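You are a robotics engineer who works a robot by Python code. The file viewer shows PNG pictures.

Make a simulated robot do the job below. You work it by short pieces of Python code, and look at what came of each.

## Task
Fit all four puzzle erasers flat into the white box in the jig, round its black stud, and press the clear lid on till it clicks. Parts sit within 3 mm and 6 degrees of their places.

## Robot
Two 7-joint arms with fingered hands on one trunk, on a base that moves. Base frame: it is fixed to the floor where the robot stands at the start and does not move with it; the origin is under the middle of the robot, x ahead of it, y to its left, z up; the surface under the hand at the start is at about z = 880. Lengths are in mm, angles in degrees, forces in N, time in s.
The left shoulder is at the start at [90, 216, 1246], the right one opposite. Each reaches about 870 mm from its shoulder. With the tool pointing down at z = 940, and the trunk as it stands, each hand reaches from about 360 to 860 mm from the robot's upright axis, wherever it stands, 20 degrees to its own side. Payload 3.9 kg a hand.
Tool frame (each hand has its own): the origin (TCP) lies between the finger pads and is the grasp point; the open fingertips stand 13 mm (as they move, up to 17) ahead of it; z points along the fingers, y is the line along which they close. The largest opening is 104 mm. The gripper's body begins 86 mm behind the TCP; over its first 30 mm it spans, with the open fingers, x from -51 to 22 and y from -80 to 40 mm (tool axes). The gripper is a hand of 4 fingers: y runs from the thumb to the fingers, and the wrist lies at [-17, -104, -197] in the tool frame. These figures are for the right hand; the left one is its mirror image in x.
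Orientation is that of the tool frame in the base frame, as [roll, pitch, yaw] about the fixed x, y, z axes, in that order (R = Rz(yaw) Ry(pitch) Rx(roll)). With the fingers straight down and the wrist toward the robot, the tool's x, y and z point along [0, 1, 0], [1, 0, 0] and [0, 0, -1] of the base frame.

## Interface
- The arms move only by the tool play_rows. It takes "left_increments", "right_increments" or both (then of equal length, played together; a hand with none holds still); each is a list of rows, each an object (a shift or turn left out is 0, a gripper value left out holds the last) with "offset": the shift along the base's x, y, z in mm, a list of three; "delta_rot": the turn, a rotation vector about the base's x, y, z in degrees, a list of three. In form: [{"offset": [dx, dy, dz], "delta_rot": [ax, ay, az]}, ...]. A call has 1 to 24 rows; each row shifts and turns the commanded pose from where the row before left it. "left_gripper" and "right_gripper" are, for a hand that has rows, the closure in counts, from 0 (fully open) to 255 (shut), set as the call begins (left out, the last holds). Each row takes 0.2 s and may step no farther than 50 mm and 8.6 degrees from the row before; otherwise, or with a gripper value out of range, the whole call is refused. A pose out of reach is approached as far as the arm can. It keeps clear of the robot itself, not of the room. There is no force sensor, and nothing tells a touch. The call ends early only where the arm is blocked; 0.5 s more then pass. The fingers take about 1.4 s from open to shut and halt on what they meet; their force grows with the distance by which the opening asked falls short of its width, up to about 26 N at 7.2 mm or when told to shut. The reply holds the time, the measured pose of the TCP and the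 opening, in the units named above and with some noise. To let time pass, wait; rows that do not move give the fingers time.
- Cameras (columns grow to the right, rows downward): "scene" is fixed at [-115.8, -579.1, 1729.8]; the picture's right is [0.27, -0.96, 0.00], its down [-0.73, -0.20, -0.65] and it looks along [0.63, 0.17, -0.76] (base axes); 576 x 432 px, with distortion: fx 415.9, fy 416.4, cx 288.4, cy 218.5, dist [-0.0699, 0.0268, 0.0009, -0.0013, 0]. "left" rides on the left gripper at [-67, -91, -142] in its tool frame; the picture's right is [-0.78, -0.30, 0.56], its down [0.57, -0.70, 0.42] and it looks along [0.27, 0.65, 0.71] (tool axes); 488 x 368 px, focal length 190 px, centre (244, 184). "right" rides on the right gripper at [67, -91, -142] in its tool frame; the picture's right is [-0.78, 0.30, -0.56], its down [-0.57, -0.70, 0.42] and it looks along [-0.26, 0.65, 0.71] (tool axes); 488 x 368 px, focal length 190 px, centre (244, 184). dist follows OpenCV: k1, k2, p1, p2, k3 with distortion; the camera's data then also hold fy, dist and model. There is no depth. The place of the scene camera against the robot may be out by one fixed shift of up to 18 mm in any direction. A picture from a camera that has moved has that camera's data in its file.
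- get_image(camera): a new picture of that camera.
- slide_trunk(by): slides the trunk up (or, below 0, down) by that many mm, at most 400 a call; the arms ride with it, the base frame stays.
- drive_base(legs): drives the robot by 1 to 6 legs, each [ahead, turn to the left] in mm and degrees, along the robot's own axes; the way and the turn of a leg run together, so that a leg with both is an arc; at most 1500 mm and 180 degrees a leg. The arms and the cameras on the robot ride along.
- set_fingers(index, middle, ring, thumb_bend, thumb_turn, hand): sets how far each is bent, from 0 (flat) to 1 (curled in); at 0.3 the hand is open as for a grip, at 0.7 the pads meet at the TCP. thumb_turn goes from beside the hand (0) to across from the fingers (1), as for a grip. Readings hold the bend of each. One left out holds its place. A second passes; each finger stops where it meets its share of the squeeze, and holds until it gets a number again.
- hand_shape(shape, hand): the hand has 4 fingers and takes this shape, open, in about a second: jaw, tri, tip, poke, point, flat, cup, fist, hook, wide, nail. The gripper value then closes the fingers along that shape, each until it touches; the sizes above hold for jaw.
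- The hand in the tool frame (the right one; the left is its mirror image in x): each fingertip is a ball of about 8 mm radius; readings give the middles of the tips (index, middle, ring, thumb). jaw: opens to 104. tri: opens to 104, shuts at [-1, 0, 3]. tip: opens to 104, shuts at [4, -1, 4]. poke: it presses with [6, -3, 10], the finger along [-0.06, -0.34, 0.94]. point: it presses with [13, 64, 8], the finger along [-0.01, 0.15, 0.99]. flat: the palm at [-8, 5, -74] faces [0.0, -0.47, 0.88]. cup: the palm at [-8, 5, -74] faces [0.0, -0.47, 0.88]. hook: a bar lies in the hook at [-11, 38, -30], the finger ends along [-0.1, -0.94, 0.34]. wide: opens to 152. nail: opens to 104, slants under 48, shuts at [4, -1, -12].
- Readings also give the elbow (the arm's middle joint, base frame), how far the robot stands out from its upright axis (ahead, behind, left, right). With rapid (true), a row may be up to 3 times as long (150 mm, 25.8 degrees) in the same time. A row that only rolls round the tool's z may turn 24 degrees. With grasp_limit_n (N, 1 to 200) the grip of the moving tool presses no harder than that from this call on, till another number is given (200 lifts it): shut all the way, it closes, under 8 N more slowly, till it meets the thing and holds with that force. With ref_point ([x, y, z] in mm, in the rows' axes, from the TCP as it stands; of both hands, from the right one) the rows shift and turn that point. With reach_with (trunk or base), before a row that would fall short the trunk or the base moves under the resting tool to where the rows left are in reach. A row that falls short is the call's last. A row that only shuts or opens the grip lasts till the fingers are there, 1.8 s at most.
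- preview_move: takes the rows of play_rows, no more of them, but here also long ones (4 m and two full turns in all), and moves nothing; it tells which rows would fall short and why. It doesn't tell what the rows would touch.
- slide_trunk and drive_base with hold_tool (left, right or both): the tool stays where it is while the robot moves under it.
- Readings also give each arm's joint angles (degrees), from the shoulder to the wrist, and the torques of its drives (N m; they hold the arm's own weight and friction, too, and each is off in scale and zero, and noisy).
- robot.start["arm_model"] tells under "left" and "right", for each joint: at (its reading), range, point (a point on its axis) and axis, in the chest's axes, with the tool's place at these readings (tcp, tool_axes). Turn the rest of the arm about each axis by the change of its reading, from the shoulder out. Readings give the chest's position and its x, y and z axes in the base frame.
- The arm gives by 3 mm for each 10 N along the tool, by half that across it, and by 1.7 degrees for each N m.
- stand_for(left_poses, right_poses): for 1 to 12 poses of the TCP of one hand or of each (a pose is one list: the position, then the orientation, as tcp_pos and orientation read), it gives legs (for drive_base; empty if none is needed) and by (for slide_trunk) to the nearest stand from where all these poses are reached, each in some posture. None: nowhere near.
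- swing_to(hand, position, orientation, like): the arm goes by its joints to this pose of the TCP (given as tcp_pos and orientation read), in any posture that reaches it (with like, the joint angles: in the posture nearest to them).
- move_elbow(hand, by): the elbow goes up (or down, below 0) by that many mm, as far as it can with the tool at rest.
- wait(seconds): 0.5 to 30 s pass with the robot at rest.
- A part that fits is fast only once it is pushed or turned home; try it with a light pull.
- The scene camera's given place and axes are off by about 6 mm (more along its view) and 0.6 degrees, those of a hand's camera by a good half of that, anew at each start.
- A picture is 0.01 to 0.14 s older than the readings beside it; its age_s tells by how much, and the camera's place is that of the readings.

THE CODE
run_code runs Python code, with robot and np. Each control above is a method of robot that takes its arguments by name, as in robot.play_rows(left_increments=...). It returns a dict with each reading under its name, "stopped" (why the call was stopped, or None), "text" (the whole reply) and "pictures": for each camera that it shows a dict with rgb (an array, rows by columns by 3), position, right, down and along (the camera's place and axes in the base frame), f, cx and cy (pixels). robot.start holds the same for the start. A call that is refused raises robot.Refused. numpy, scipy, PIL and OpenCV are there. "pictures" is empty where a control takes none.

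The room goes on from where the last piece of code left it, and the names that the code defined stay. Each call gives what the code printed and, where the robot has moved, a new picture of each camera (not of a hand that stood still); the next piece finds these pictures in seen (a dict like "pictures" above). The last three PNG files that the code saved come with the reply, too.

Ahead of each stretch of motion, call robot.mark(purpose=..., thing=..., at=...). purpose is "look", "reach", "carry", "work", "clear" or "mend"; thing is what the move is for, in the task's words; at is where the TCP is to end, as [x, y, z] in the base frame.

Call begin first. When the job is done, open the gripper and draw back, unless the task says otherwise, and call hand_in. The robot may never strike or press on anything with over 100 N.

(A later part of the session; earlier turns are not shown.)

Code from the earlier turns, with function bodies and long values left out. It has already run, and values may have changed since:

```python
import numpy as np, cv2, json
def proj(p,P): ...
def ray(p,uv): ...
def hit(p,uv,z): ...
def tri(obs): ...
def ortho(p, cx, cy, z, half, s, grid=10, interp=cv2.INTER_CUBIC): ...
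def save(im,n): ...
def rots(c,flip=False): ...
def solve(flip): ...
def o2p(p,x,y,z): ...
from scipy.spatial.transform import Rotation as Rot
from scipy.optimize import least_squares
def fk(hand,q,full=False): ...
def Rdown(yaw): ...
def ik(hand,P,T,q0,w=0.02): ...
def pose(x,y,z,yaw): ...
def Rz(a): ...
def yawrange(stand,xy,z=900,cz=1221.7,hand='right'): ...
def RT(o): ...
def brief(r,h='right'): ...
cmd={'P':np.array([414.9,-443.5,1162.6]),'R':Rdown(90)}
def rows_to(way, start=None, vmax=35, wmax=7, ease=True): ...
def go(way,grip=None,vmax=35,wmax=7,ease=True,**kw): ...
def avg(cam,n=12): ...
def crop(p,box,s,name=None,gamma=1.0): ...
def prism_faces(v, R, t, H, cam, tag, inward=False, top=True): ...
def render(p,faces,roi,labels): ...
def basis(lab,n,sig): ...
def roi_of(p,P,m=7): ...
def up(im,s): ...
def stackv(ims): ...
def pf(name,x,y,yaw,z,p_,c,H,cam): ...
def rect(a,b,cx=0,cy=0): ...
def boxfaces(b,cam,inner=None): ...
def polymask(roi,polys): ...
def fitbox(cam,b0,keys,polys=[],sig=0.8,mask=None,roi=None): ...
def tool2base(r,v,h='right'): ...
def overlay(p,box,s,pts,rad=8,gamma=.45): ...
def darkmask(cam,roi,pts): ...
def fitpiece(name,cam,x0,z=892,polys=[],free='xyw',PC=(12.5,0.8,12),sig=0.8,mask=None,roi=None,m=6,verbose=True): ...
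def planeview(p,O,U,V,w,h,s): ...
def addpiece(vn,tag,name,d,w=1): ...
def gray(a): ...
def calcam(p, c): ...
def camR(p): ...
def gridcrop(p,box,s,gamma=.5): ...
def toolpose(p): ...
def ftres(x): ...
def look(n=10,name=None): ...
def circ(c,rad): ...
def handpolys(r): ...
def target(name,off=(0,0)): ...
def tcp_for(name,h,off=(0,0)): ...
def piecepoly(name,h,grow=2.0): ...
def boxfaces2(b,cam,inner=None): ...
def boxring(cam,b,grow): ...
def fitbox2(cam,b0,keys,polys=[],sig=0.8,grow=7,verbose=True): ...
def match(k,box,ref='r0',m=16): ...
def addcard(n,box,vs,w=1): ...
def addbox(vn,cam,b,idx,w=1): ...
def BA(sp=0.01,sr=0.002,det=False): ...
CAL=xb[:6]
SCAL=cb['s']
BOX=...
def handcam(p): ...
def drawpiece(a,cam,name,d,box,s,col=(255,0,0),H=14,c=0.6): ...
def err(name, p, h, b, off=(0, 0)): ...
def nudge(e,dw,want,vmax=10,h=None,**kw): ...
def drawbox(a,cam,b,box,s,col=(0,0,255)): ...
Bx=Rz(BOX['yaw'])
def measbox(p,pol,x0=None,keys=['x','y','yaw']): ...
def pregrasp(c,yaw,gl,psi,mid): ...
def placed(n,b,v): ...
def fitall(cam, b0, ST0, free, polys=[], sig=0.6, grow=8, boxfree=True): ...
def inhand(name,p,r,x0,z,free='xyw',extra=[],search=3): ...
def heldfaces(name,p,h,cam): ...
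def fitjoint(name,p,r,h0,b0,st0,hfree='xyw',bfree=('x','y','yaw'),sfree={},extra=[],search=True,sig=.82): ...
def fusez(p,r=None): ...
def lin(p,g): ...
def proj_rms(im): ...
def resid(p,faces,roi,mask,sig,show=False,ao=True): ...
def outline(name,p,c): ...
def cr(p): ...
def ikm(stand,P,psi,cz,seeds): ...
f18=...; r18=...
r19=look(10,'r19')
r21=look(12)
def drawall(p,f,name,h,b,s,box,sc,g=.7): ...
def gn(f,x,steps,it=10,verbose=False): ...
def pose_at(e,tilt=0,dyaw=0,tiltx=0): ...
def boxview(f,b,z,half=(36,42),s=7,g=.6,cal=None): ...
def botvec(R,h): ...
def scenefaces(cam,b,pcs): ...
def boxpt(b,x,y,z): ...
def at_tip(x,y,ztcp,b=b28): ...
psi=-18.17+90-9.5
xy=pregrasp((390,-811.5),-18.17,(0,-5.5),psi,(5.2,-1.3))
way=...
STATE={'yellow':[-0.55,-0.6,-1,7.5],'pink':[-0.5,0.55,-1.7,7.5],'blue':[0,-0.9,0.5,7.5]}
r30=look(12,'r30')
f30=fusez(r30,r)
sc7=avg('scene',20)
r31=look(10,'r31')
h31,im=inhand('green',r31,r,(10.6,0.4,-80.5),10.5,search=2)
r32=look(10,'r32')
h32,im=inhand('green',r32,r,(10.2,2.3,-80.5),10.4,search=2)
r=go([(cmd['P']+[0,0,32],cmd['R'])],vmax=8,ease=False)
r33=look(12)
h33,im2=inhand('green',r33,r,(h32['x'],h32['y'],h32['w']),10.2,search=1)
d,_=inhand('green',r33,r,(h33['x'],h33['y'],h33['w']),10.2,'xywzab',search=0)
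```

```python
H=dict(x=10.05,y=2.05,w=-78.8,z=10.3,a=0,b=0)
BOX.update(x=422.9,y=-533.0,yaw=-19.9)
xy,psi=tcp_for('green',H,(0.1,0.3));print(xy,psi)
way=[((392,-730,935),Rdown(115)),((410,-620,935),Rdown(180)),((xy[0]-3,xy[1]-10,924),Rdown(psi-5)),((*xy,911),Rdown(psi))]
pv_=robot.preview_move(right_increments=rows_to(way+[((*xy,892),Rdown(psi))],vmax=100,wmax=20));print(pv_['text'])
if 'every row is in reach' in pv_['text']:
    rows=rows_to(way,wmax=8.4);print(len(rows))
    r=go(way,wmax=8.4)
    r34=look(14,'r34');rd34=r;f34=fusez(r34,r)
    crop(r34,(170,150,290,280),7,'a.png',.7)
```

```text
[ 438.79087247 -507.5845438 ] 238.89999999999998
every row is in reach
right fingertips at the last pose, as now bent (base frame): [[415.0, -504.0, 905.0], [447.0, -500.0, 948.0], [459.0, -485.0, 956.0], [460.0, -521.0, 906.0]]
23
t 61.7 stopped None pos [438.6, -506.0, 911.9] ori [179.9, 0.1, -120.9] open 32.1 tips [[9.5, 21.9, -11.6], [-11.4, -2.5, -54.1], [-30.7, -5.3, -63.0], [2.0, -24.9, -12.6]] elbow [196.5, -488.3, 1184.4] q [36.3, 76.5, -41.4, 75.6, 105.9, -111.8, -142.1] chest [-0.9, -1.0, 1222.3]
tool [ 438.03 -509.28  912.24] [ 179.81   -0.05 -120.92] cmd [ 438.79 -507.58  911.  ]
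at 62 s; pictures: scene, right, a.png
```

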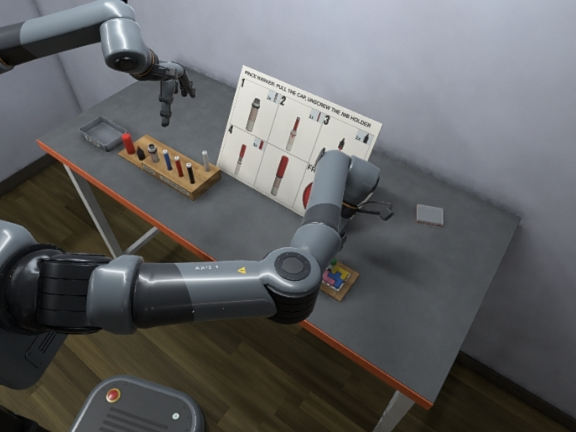

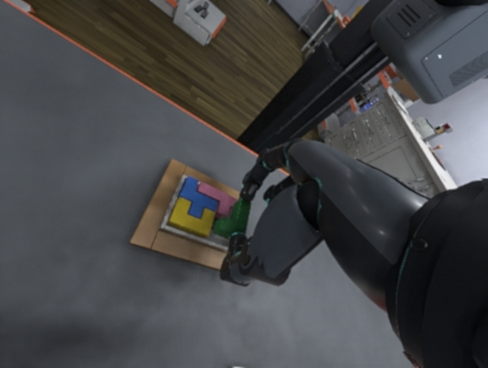

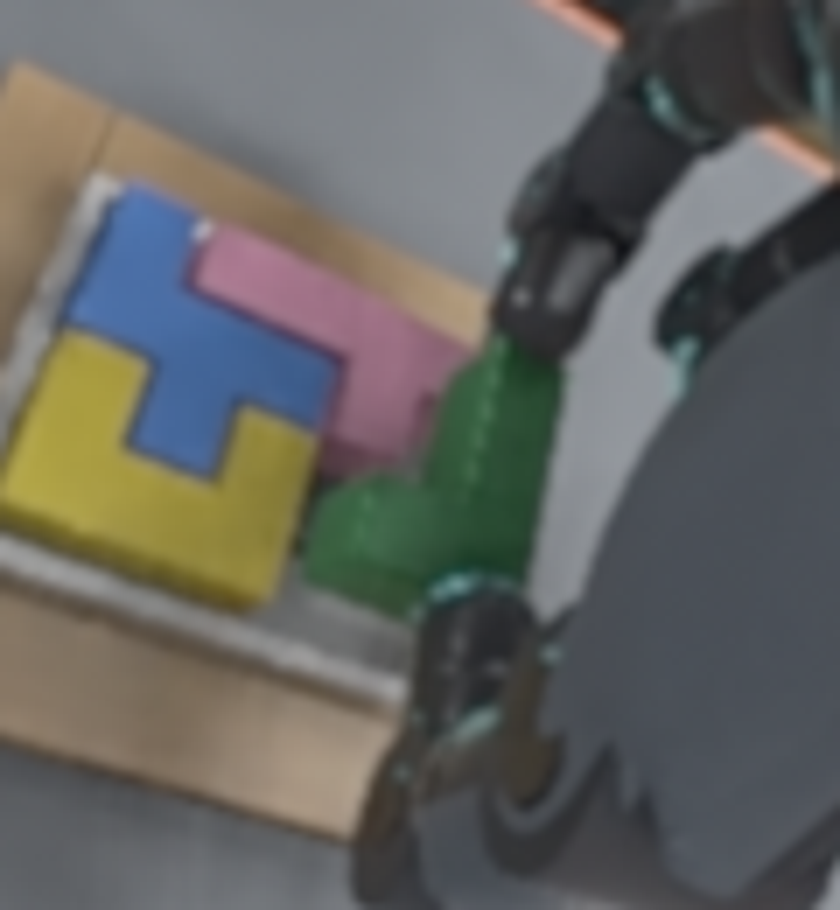

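```python
TH3=[[(228,232),(226,258),(219,268),(219,290),(260,290),(260,232)]]
STATE={'yellow':[-0.4,-0.5,-0.9,7.5],'pink':[-0.4,0.7,-1.0,7.5],'blue':[0.1,-0.6,0,7.5]}
b34,h34,s34,im=fitjoint('green',f34,r,H,BOX,STATE,'',extra=TH3,sig=.75)
b34,h34,s34,im=fitjoint('green',f34,r,H,b34,STATE,'xyw',('x','y','yaw'),{'yellow':[0,1,2],'pink':[0,1,2],'blue':[0,1,2]},extra=TH3,sig=.75,search=False);err('green',f34,h34,b34);err('green',f34,H,b34)
save(up(im,4),'b.png');save(drawall(r34,f34,'green',h34,b34,s34,(155,165,265,265),9,.6),'a.png')
sc8=avg('scene',10)
save(np.hstack([crop(p,(215,55,405,245),3,None,.8) for p in (sc7,sc8)]),'c.png')
```

```text
box {'x': 421.74, 'y': -532.72, 'yaw': -19.98} held {} {} rms 2.41
box {'x': 421.65, 'y': -532.9, 'yaw': -19.95} held {'x': 10.55, 'y': 1.22, 'w': -80.08} {'yellow': [-0.41, -0.23, -0.18, 7.5, 0.0, 0.0], 'pink': [-0.46, 1.47, -1.29, 7.5, 0.0, 0.0], 'blue': [-0.18, -0.24, -0.44, 7.5, 0.0, 0.0]} rms 2.33
top [ 0.31 -1.55 31.82] bottom [ 0.26 -1.56 17.82] dyaw -1.05
top [ 1.22 -1.22 31.81] bottom [ 1.17 -1.22 17.81] dyaw 0.23
at 62 s; pictures: b.png, a.png, c.png
```

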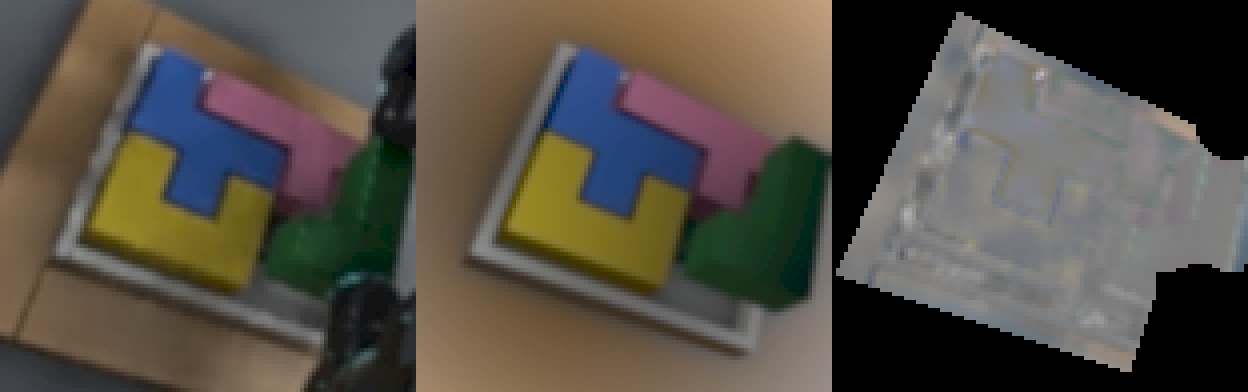

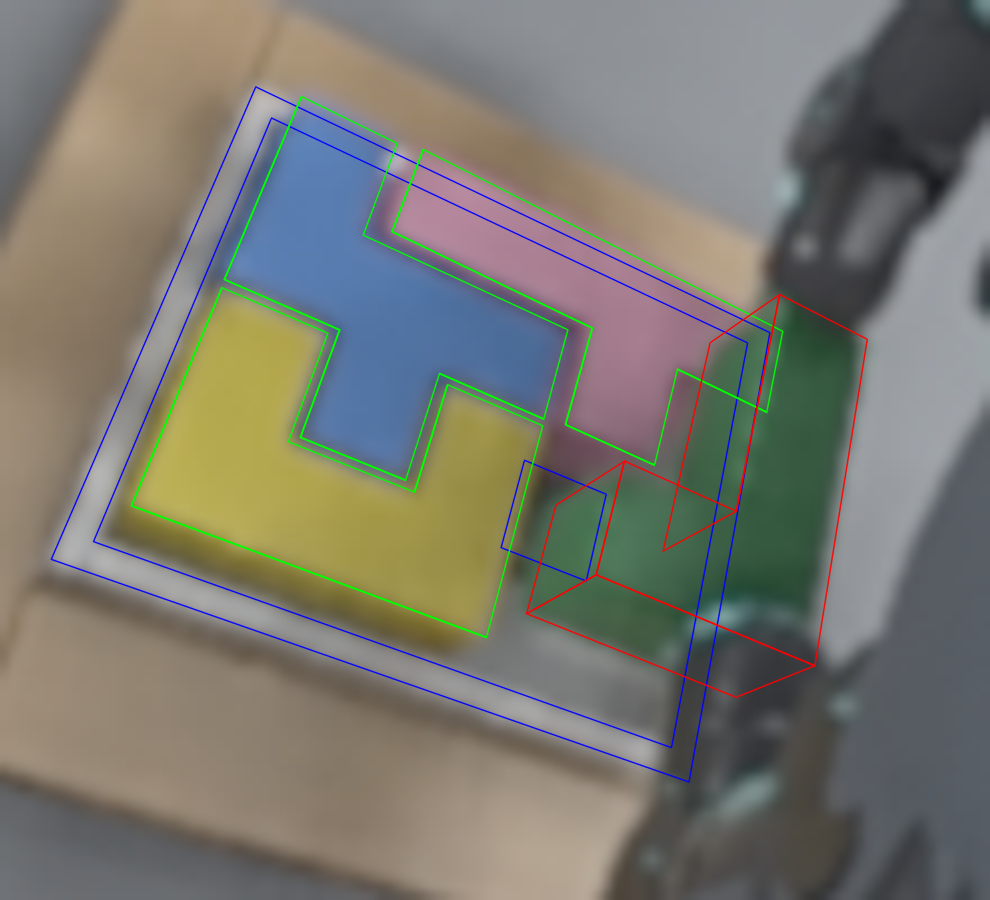

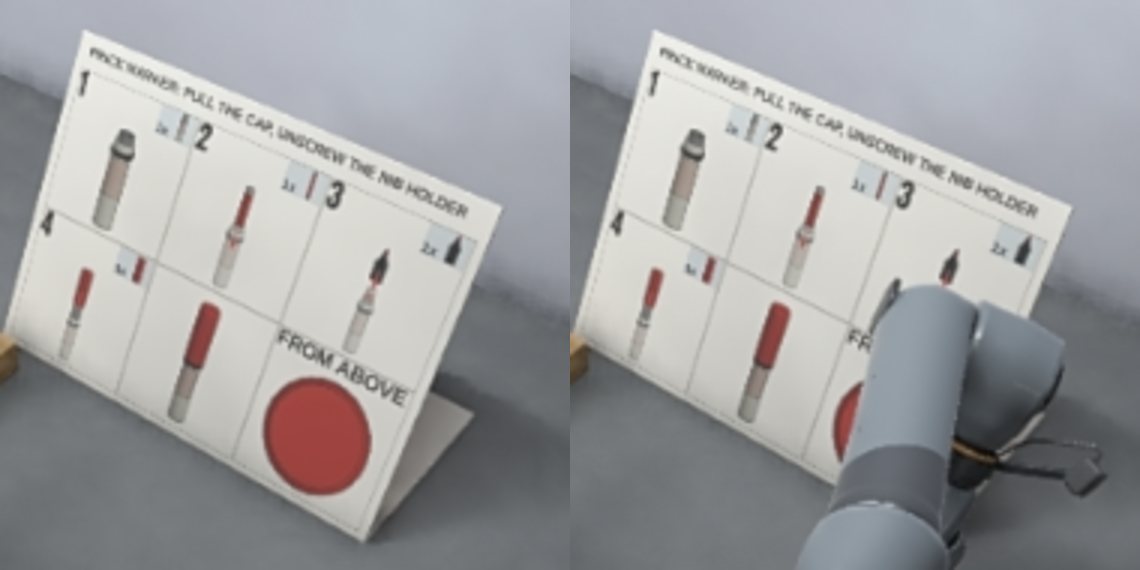

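```python
STATE={'yellow':[-0.4,-0.3,-0.5,7.7],'pink':[-0.45,1.2,-1.2,7.7],'blue':[0,-0.4,-0.2,7.7]}
H=dict(x=10.5,y=1.5,w=-80.0,z=10.3,a=0,b=0)
e,dw=err('green',f34,H,b34)
r=nudge(e,dw,(0.7,1.1,9.6),vmax=5)
r35=look(14,'r35');rd35=r;f35=fusez(r35,r)
b35,h35,s35,im=fitjoint('green',f35,r,H,BOX,STATE,'',extra=TH3,sig=.75)
b35,h35,s35,im=fitjoint('green',f35,r,H,b35,STATE,'xyw',('x','y','yaw'),{},extra=TH3,sig=.75,search=False);err('green',f35,h35,b35);e,dw=err('green',f35,H,b35)
save(drawall(r35,f35,'green',H,b35,s35,(160,160,270,260),9,.6),'a.png')
save(np.hstack([drawpiece(crop(p,(200,190,260,250),7,None,.55).copy(),handcam(p),'green',H,(200,190),7) for p in (r33,r34,r35)]),'b.png')
```

```text
top [ 0.6  -1.55 31.82] bottom [ 0.55 -1.56 17.82] dyaw -0.97
t 62.5 stopped None pos [440.3, -504.7, 902.6] ori [179.9, 0.1, -120.2] open 32.0 tips [[9.5, 21.9, -11.6], [-11.4, -2.5, -54.1], [-30.7, -5.3, -63.0], [0.5, -25.4, -12.4]] elbow [198.7, -481.5, 1181.4] q [36.2, 75.5, -41.8, 75.2, 104.9, -111.4, -142.8] chest [-0.7, -0.7, 1222.3]
tool [ 440.14 -506.18  902.19] [ 179.9     0.11 -120.11] cmd [ 439.67 -505.07  902.78]
box {'x': 422.92, 'y': -532.88, 'yaw': -20.1} held {} {} rms 2.3
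box {'x': 422.91, 'y': -532.88, 'yaw': -20.1} held {'x': 10.38, 'y': 2.1, 'w': -80.33} {} rms 2.26
top [ 1.04  1.63 22.51] bottom [1.02 1.66 8.51] dyaw -0.33
top [ 0.43  1.62 22.51] bottom [0.41 1.65 8.51] dyaw -0.01
at 63 s; pictures: scene, right, a.png, b.png
```

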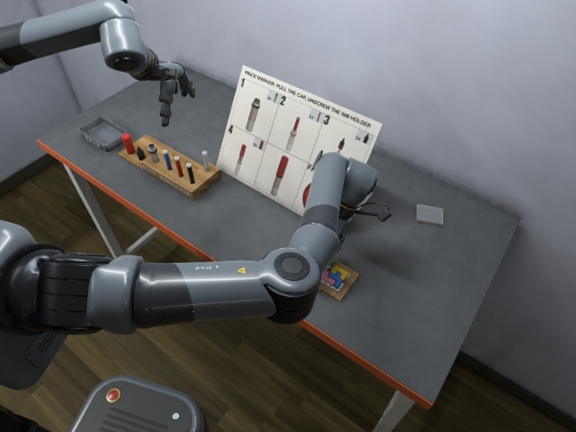

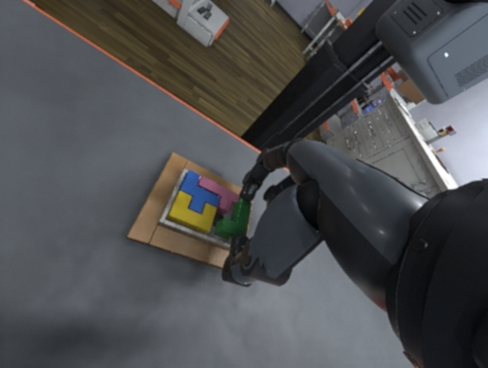

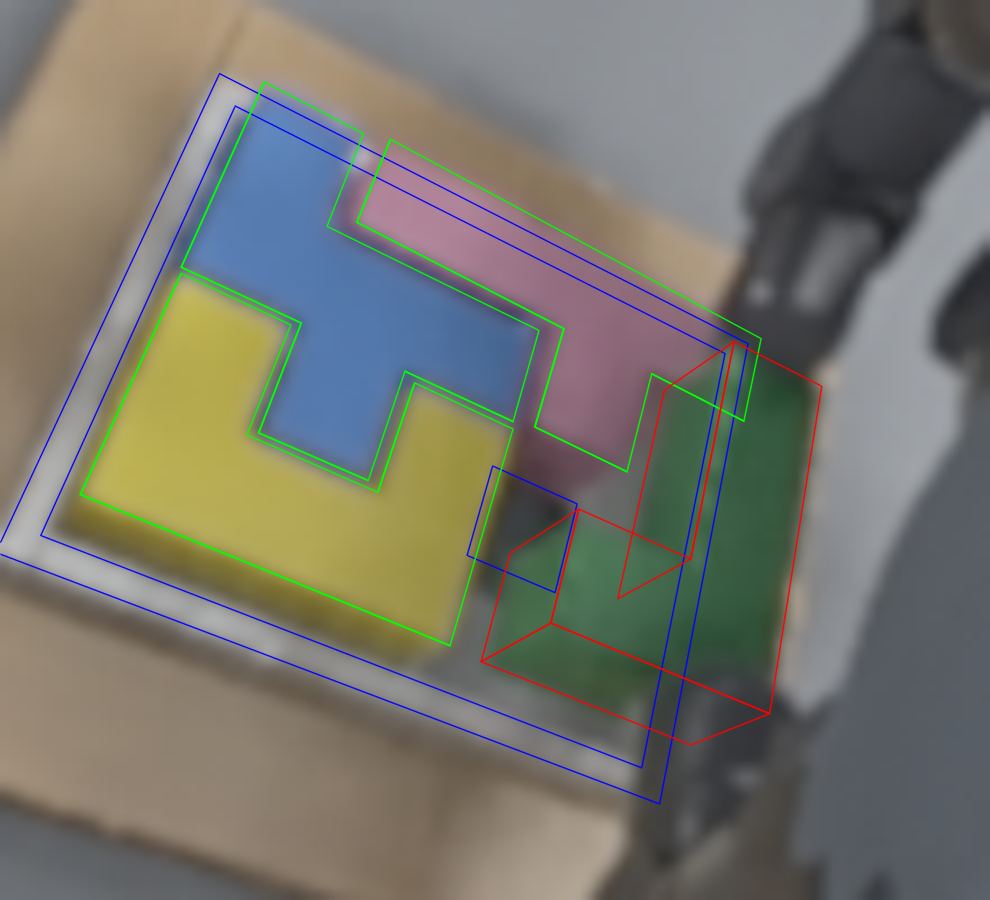

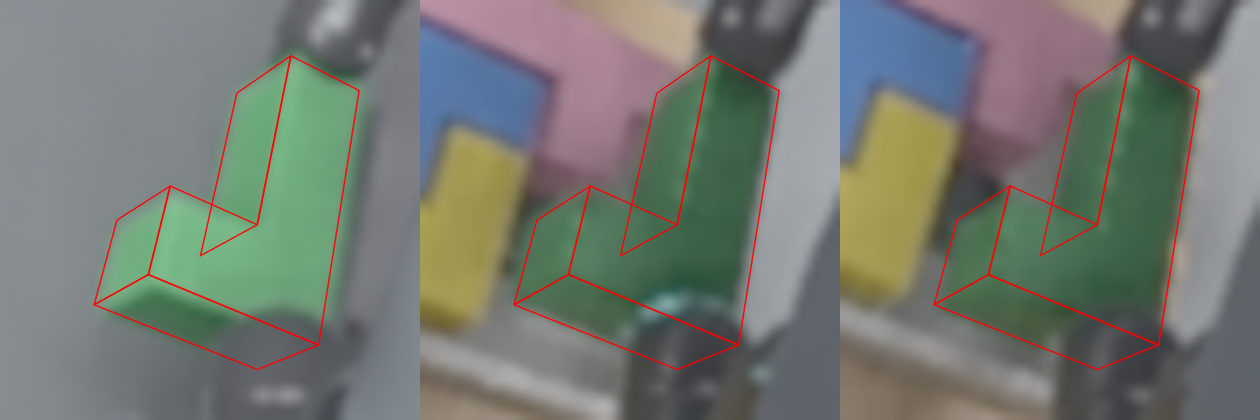

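```python
H=dict(x=10.45,y=1.8,w=-80.1,z=10.3,a=0,b=0);e,dw=err('green',f35,H,b35)
R0=cmd['R'].copy();B0=cmd['P']+botvec(cmd['R'],H)-Bx@(e+[0,0,0.3])
robot.mark(purpose='work',thing='green eraser',at=[float(v) for v in pose_at((-0.1,-0.2,1.8))[0]])
r=go([pose_at((0.6,1.3,5.0)),pose_at((-0.1,-0.3,3.2)),pose_at((-0.1,-0.3,2.0))],vmax=1.8,ease=False)
r36=look(14,'r36');rd36=r;f36=fusez(r36,r)
b36,h36,s36,im=fitjoint('green',f36,r,H,BOX,STATE,'',extra=TH3,sig=.75)
b36,h36,s36,im=fitjoint('green',f36,r,H,b36,STATE,'xyw',('x','y','yaw'),{'pink':[0,1]},extra=TH3,sig=.75,search=False);err('green',f36,h36,b36);e,dw=err('green',f36,H,b36)
save(drawall(r36,f36,'green',H,b36,s36,(160,160,270,260),9,.6),'a.png')
save(np.hstack([crop(p,(195,180,265,260),9,None,.55) for p in (r35,r36)]),'b.png')
```

```text
top [ 0.73  1.61 22.51] bottom [0.71 1.65 8.51] dyaw -0.11
t 63.8 stopped None pos [437.6, -507.3, 896.1] ori [179.9, 0.1, -120.2] open 32.0 tips [[9.5, 21.9, -11.6], [-11.4, -2.5, -54.1], [-30.7, -5.3, -63.0], [0.5, -25.4, -12.4]] elbow [202.4, -483.5, 1177.4] q [35.8, 75.1, -42.0, 74.6, 104.4, -110.8, -143.5] chest [-0.9, -0.8, 1222.3]
tool [ 439.3  -510.05  895.93] [ 179.94    0.12 -120.19] cmd [ 438.24 -506.62  895.97]
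box {'x': 423.84, 'y': -534.35, 'yaw': -19.95} held {} {} rms 2.79
box {'x': 423.83, 'y': -534.35, 'yaw': -19.93} held {'x': 9.85, 'y': 2.21, 'w': -77.98} {'pink': [-0.38, -0.13, -1.2, 7.7, 0.0, 0.0]} rms 2.71
top [ 0.43 -0.73 16.02] bottom [ 0.42 -0.7   2.02] dyaw 1.76
top [-0.08 -1.25 16.02] bottom [-0.09 -1.22  2.02] dyaw -0.36
at 64 s; pictures: scene, right, a.png, b.png
```

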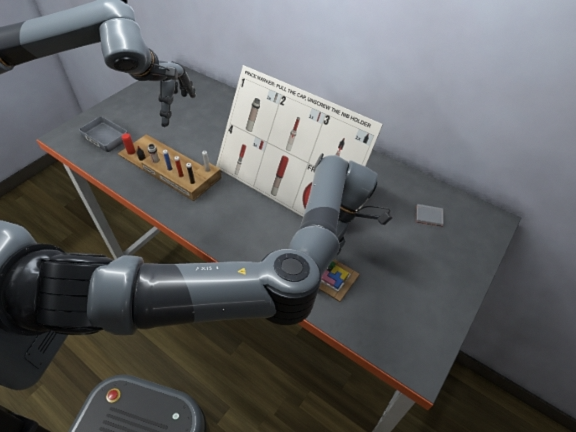

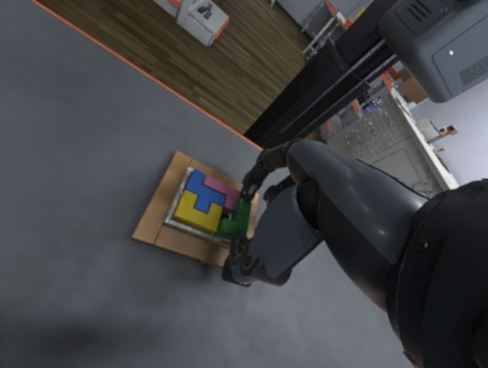

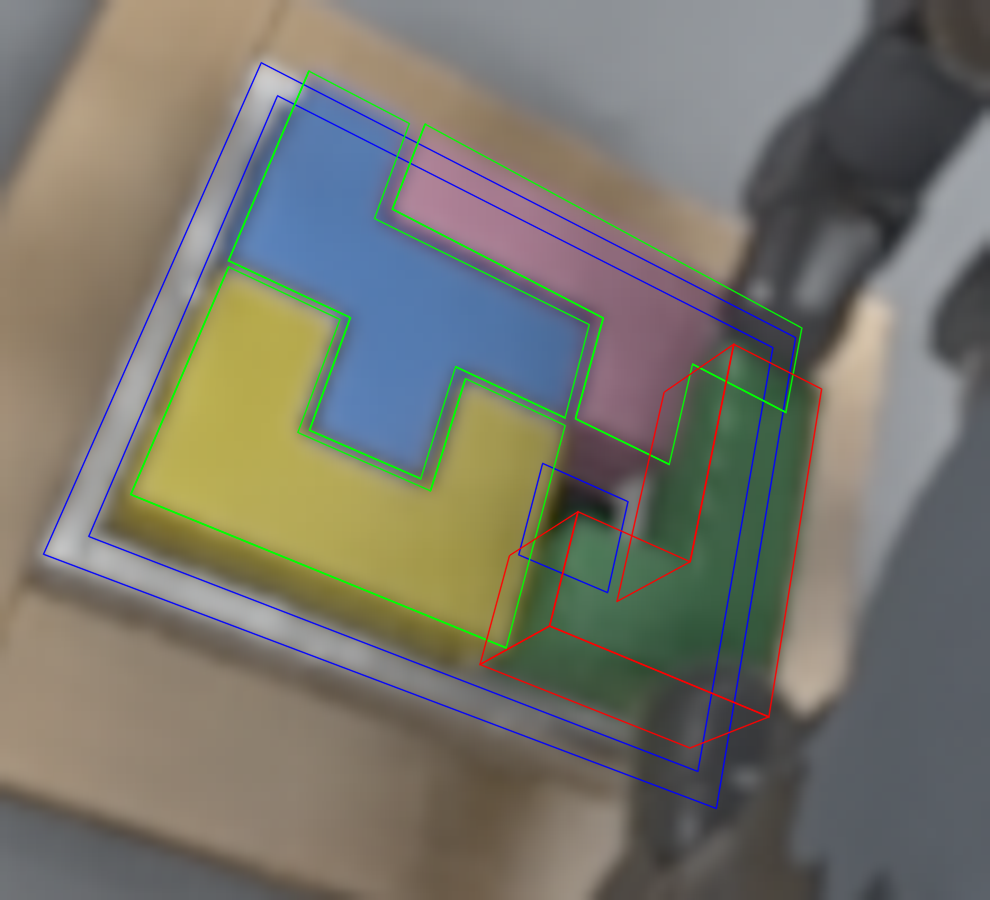

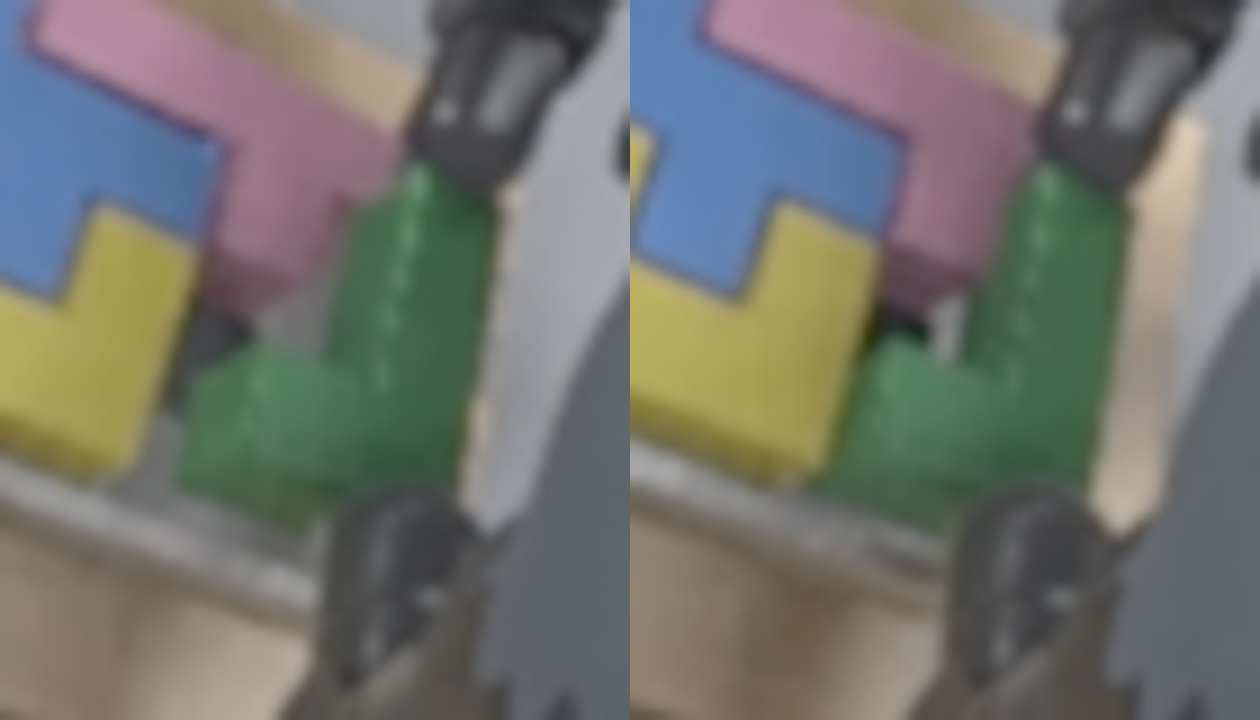

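```python
r=go([(cmd['P']+Bx@[-0.1,1.2,-0.3],cmd['R']),(cmd['P']+Bx@[-0.1,1.2,-1.2],cmd['R'])],vmax=1.0,ease=False)
r37=look(14,'r37');rd37=r;f37=fusez(r37,r)
STATE['pink']=[-0.4,-0.1,-1.2,7.7]
b37,h37,s37,im=fitjoint('green',f37,r,H,BOX,STATE,'',extra=TH3,sig=.75);e,dw=err('green',f37,H,b37)
save(drawall(r37,f37,'green',H,b37,STATE,(160,160,270,260),9,.6),'a.png')
```

```text
t 64.6 stopped None pos [437.3, -506.0, 895.8] ori [179.9, 0.1, -120.2] open 32.0 tips [[9.5, 21.9, -11.6], [-11.4, -2.5, -54.1], [-30.7, -5.3, -63.0], [0.5, -25.4, -12.4]] elbow [196.8, -482.2, 1175.9] q [35.6, 75.2, -42.0, 75.0, 104.4, -110.7, -143.2] chest [-0.8, -0.7, 1222.3]
tool [ 439.09 -507.82  895.14] [ 179.87    0.04 -120.21] cmd [ 438.56 -505.46  894.77]
box {'x': 423.64, 'y': -533.63, 'yaw': -20.1} held {} {} rms 2.61
top [-0.65  0.18 15.26] bottom [-0.68  0.19  1.26] dyaw -0.21
at 65 s; pictures: scene, a.png
```

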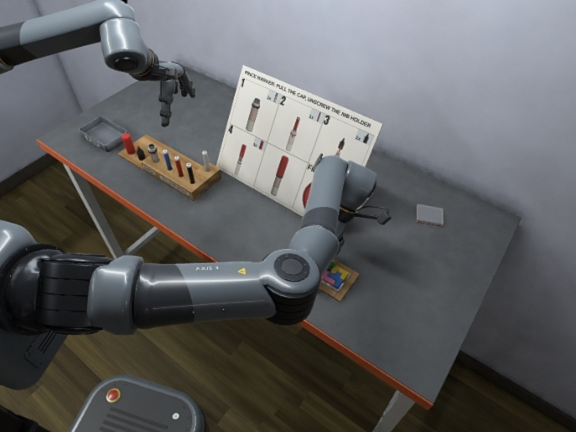

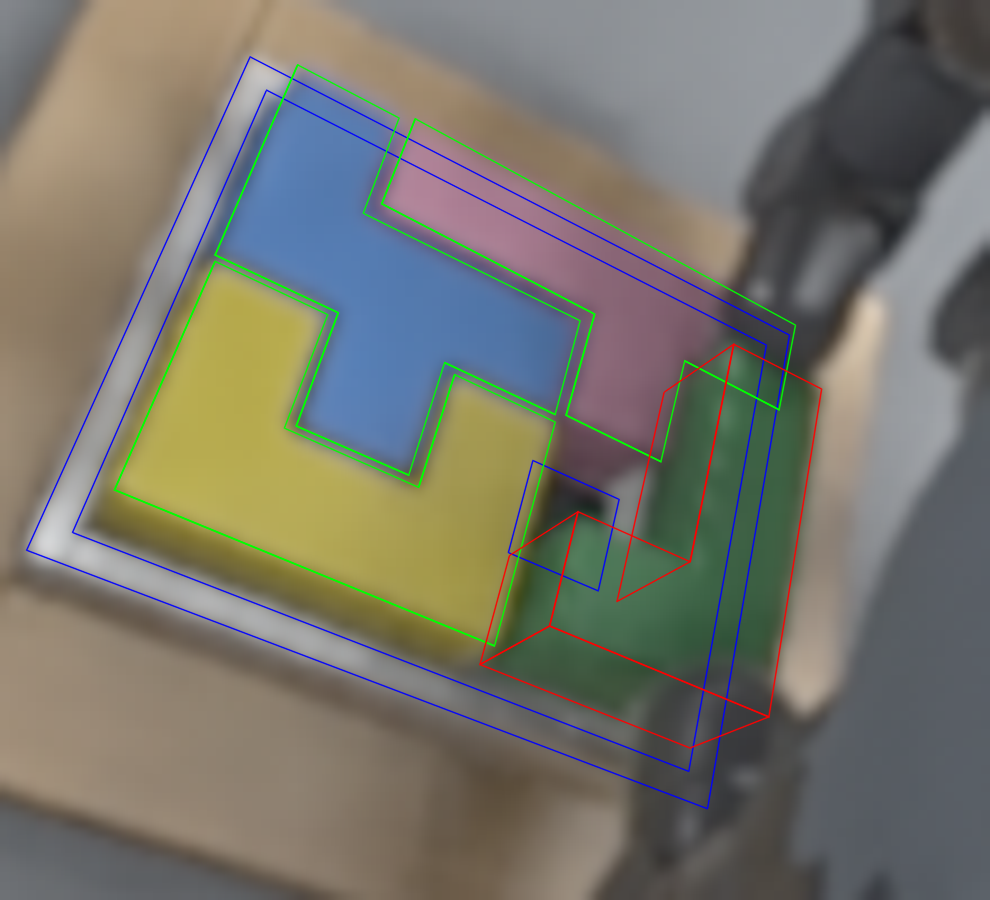

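```python
r=go([(cmd['P']+Bx@[0.3,0,-1.9],cmd['R'])],vmax=1.0,ease=False)
robot.mark(purpose='clear',thing='green eraser',at=[float(v) for v in cmd['P']])
r=robot.play_rows(right_increments=[{'offset':[0,0,0]}],right_gripper=155);brief(r)
r38=look(14,'r38');rd38=r;f38=fusez(r38,r)
save(np.hstack([crop(p,(190,170,270,260),8,None,.55) for p in (r37,r38)]),'b.png')
```

```text
t 65.3 stopped None pos [437.5, -505.5, 894.5] ori [180.0, 0.0, -120.2] open 32.4 tips [[9.5, 21.9, -11.6], [-11.4, -2.5, -54.1], [-30.7, -5.3, -63.0], [0.5, -25.4, -12.4]] elbow [200.8, -483.3, 1173.7] q [35.6, 75.0, -42.0, 74.9, 104.3, -110.6, -143.2] chest [-0.9, 0.8, 1223.3]
t 66.6 stopped None pos [438.4, -505.6, 894.4] ori [179.9, 0.0, -120.2] open 41.4 tips [[10.0, 26.1, -12.8], [-11.4, -2.5, -54.1], [-30.7, -5.3, -63.0], [-0.1, -29.6, -12.9]] elbow [197.6, -482.5, 1171.8] q [35.7, 74.9, -42.1, 74.7, 104.3, -110.7, -143.3] chest [-0.6, 0.8, 1223.2]
tool [ 439.63 -506.38  893.86] [ 179.89    0.07 -120.19] cmd [ 438.84 -505.56  892.87]
at 67 s; pictures: scene, right, b.png
```

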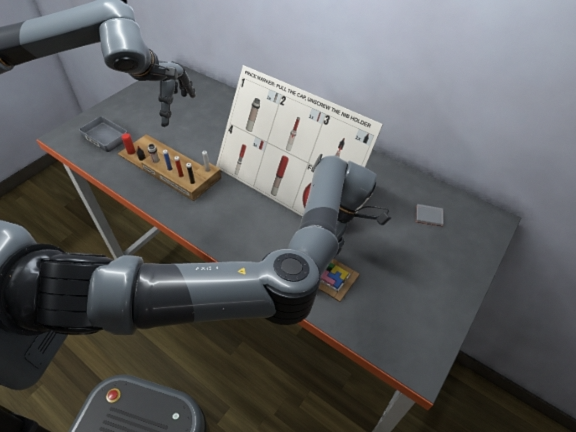

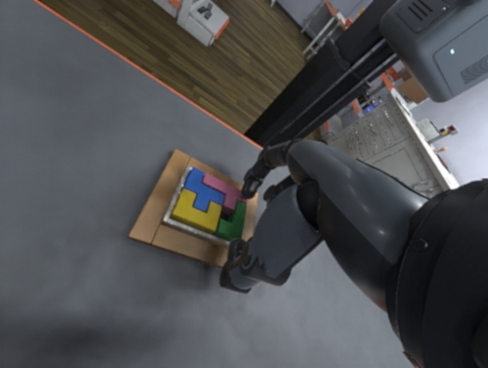

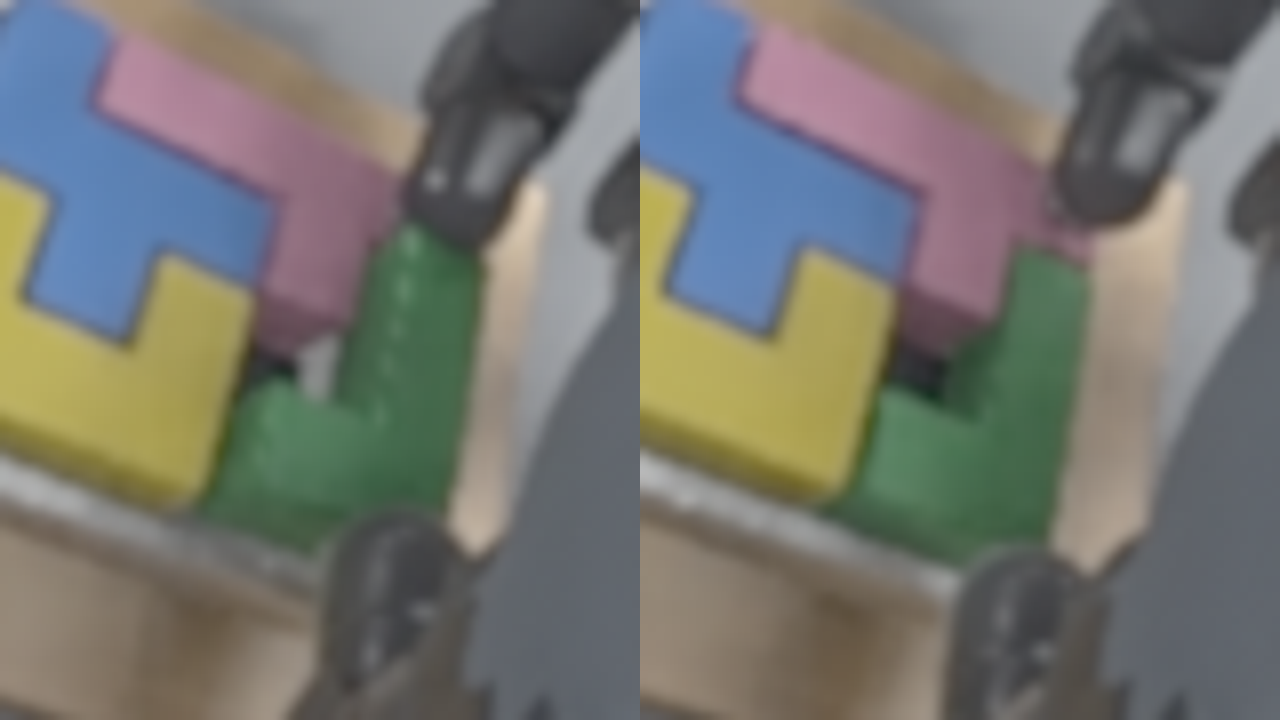

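```python
STATE['green']=[0,0,0,7.7]
b38,_,s38,im=fitjoint(None,f38,rd38,{},BOX,STATE,'',extra=[[(228,236),(226,262),(219,272),(219,290),(260,290),(260,236)]],sig=.75)
save(boxview(f38,b38,7.7,s=10),'a.png')
save(np.vstack([np.hstack([gridcrop(r18,(158,80,233,143),8,.8),gridcrop(r19,(167,62,242,125),8,.8)]),np.hstack([gridcrop(r30,(135,2,210,65),8,.8),gridcrop(r21,(157,80,232,143),8,.8)])]),'b.png')
save(gridcrop(sc7,(410,198,450,232),24,.8),'c.png')
```

```text
box {'x': 424.1, 'y': -532.56, 'yaw': -20.03} held {} {} rms 2.96
at 67 s; pictures: a.png, b.png, c.png
```

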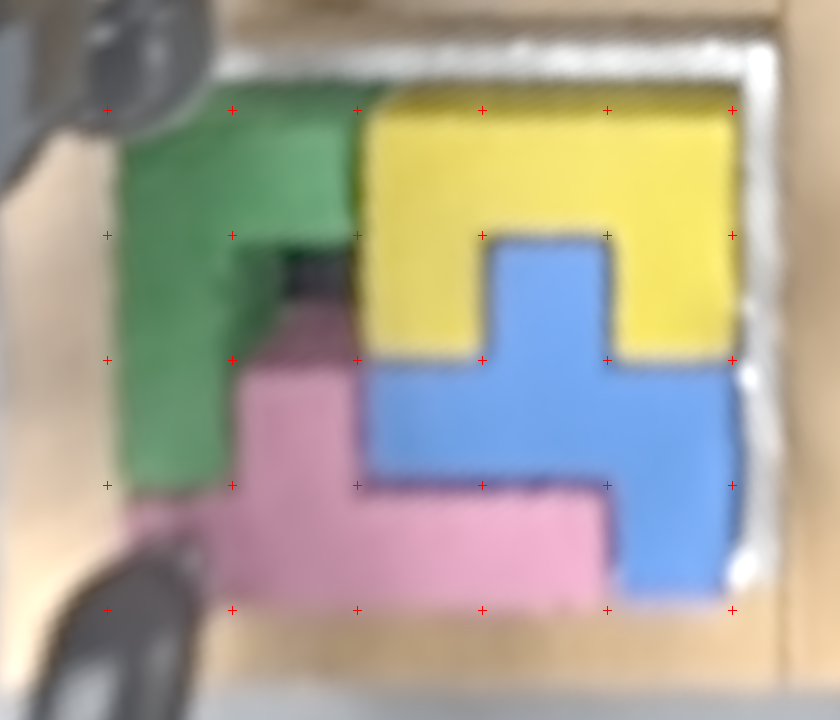

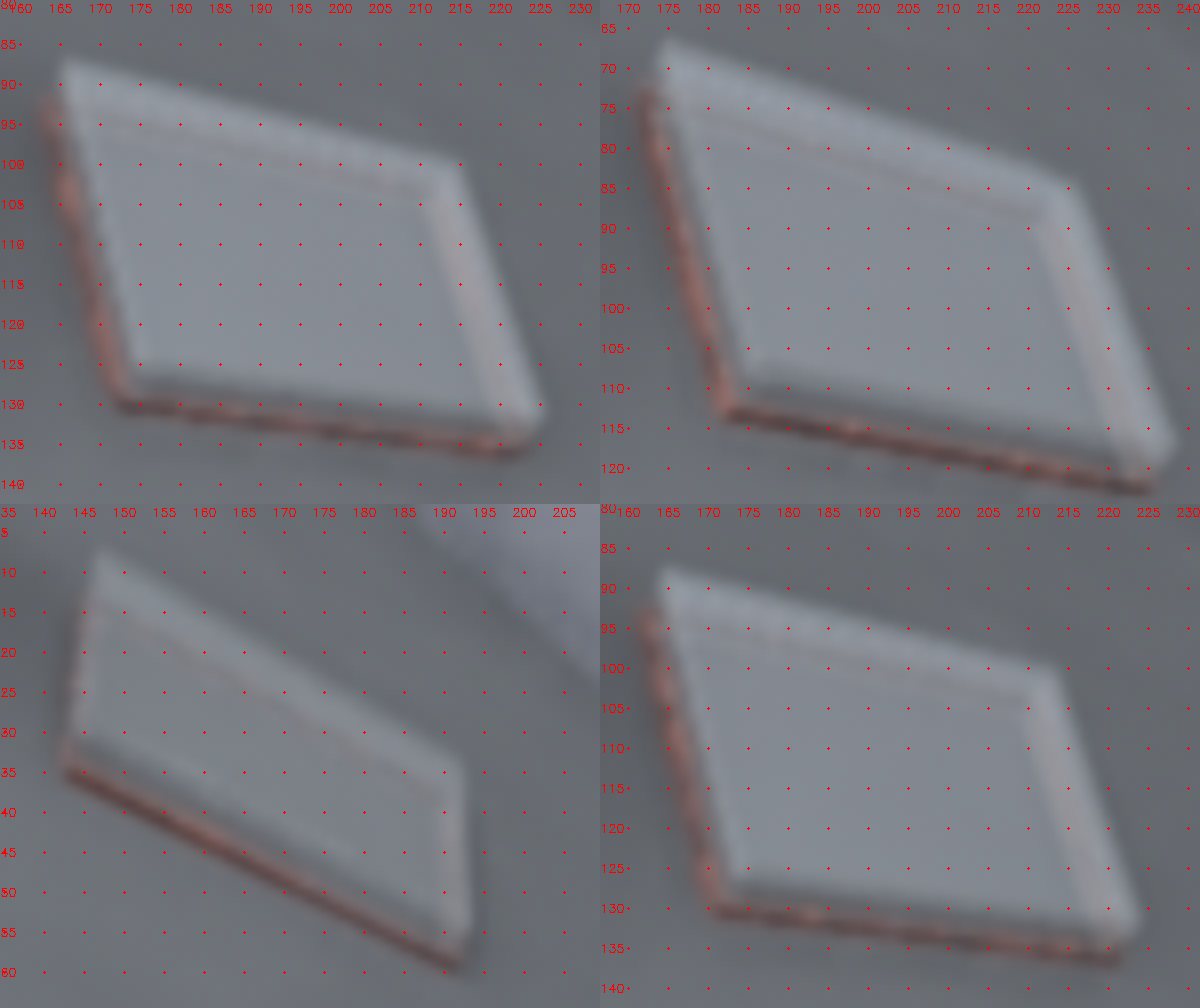

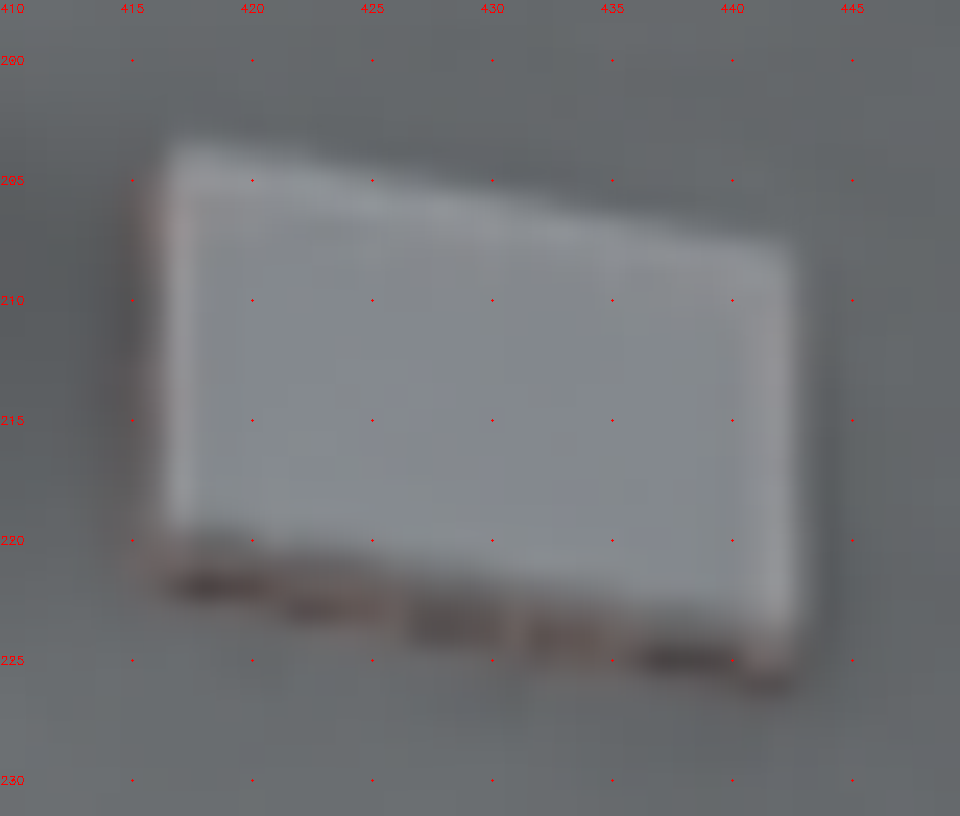

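```python
LO=[(calcam(f18,CAL),{0:(165.3,86.8),3:(215,99.5),2:(226,132.5),1:(174,124.8),4:(162.3,92.5),5:(171.5,131),6:(222.5,137.3)}),
(calcam(r19,CAL),{0:(174.3,66.2),3:(226,84.3),2:(238.7,118),1:(184.5,106.5),4:(171.3,73),5:(181.3,114),6:(235.5,123.3)}),
(calcam(f30,CAL),{0:(147,7.2),3:(192.3,33.5),2:(193.5,55),1:(144,28.5),5:(142,35.3),6:(192,60.5)})]
def lidpts(v):
    o=rect(v[3],v[4]);return np.vstack([np.c_[o,np.full(4,880+v[5])],np.c_[o,np.full(4,880.)]])@Rz(v[2]).T+[v[0],v[1],0]
for cam,ob in LO:
    s=least_squares(lambda v:np.concatenate([proj(cam,lidpts(v)[i])-u for i,u in ob.items()]),[685,-745,3,57,70,10]);print(s.x.round(2),np.abs(s.fun).max().round(2))
def lidfaces(L,cam,Rm=None,t=None):
    c=np.asarray(cam['position'])
    if Rm is None: Rm=Rot.from_euler('xyz',[L.get('ra',0),L.get('rb',0),L['w']],degrees=True).as_matrix();t=np.array([L['x'],L['y'],L['z']])
    o=rect(L['a'],L['b']);i=rect(L['a']-2*L['t'],L['b']-2*L['t']);dz=Rm[:,2]
    F=prism_faces(o,Rm,t-dz*(L['H']-L['r']),L['r'],c,'red',top=False)+prism_faces(o,Rm,t,L['H']-L['r'],c,'lidw',top=False)
    F+=[('lidrim',np.c_[o,np.zeros(4)]@Rm.T+t),('lidtop',np.c_[i,np.zeros(4)]@Rm.T+t)]
    F+=prism_faces(i,Rm,t,L['H']-L['r'],c,'lidi',inward=True,top=False)+prism_faces(i,Rm,t-dz*(L['H']-L['r']),L['r'],c,'lidr',inward=True,top=False)
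    return F
LS=dict(x=.4,y=.4,w=.5,z=.6,a=.5,b=.5,H=.6,r=.5,t=.4,ra=1,rb=1)
def fitlid(cam,L0,keys,polys=[],sig=.75,tie=True):
    roi=roi_of(cam,np.vstack([f[1] for f in lidfaces(L0,cam)]),5);mask=polymask(roi,polys)
    def mk(v):
        L={**L0,**dict(zip(keys,v))}
        if tie:L['z']=L0['z']-L0['H']+L['H']
        return L
    v,e=gn(lambda v:resid(cam,lidfaces(mk(v),cam),roi,mask,sig),[L0.get(k,0) for k in keys],[LS[k] for k in keys],10)
    L=mk(v);print({k:round(float(L[k]),2) for k in keys},'rms',round(e,2));return L,resid(cam,lidfaces(L,cam),roi,mask,sig,True)
ims=[]
for cam,ob in LO:
    s=least_squares(lambda v:np.concatenate([proj(cam,lidpts(v)[i])-u for i,u in ob.items()]),[685,-745,3,57,70,10]).x
    L,im=fitlid(cam,dict(x=s[0],y=s[1],w=s[2],a=s[3],b=s[4],H=s[5],z=880+s[5],r=3,t=2),['x','y','w','a','b','H','r','t']);ims.append(up(im,5))
Ls,im=fitlid(calcam(sc7,SCAL),{**L,'x':684,'y':-745},['x','y','w','a','b'],sig=.55)
save(stackv(ims),'a.png')
```

```text
[ 681.79 -745.07    3.06   57.2    69.56   10.28] 0.49
[ 684.35 -745.74    3.07   57.33   69.8     9.63] 0.79
[ 681.49 -747.49    3.06   58.21   69.13    9.19] 0.53
{'x': 682.02, 'y': -745.35, 'w': 3.68, 'a': 57.47, 'b': 70.32, 'H': 10.1, 'r': 4.32, 't': 2.7} rms 1.02
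{'x': 683.97, 'y': -746.0, 'w': 3.85, 'a': 58.84, 'b': 71.24, 'H': 9.69, 'r': 3.52, 't': 3.14} rms 1.11
{'x': 681.5, 'y': -746.5, 'w': 3.31, 'a': 59.49, 'b': 70.28, 'H': 8.76, 'r': 2.07, 't': 2.33} rms 1.16
{'x': 685.37, 'y': -745.65, 'w': 3.69, 'a': 56.93, 'b': 69.02} rms 1.08
at 67 s; pictures: a.png
```

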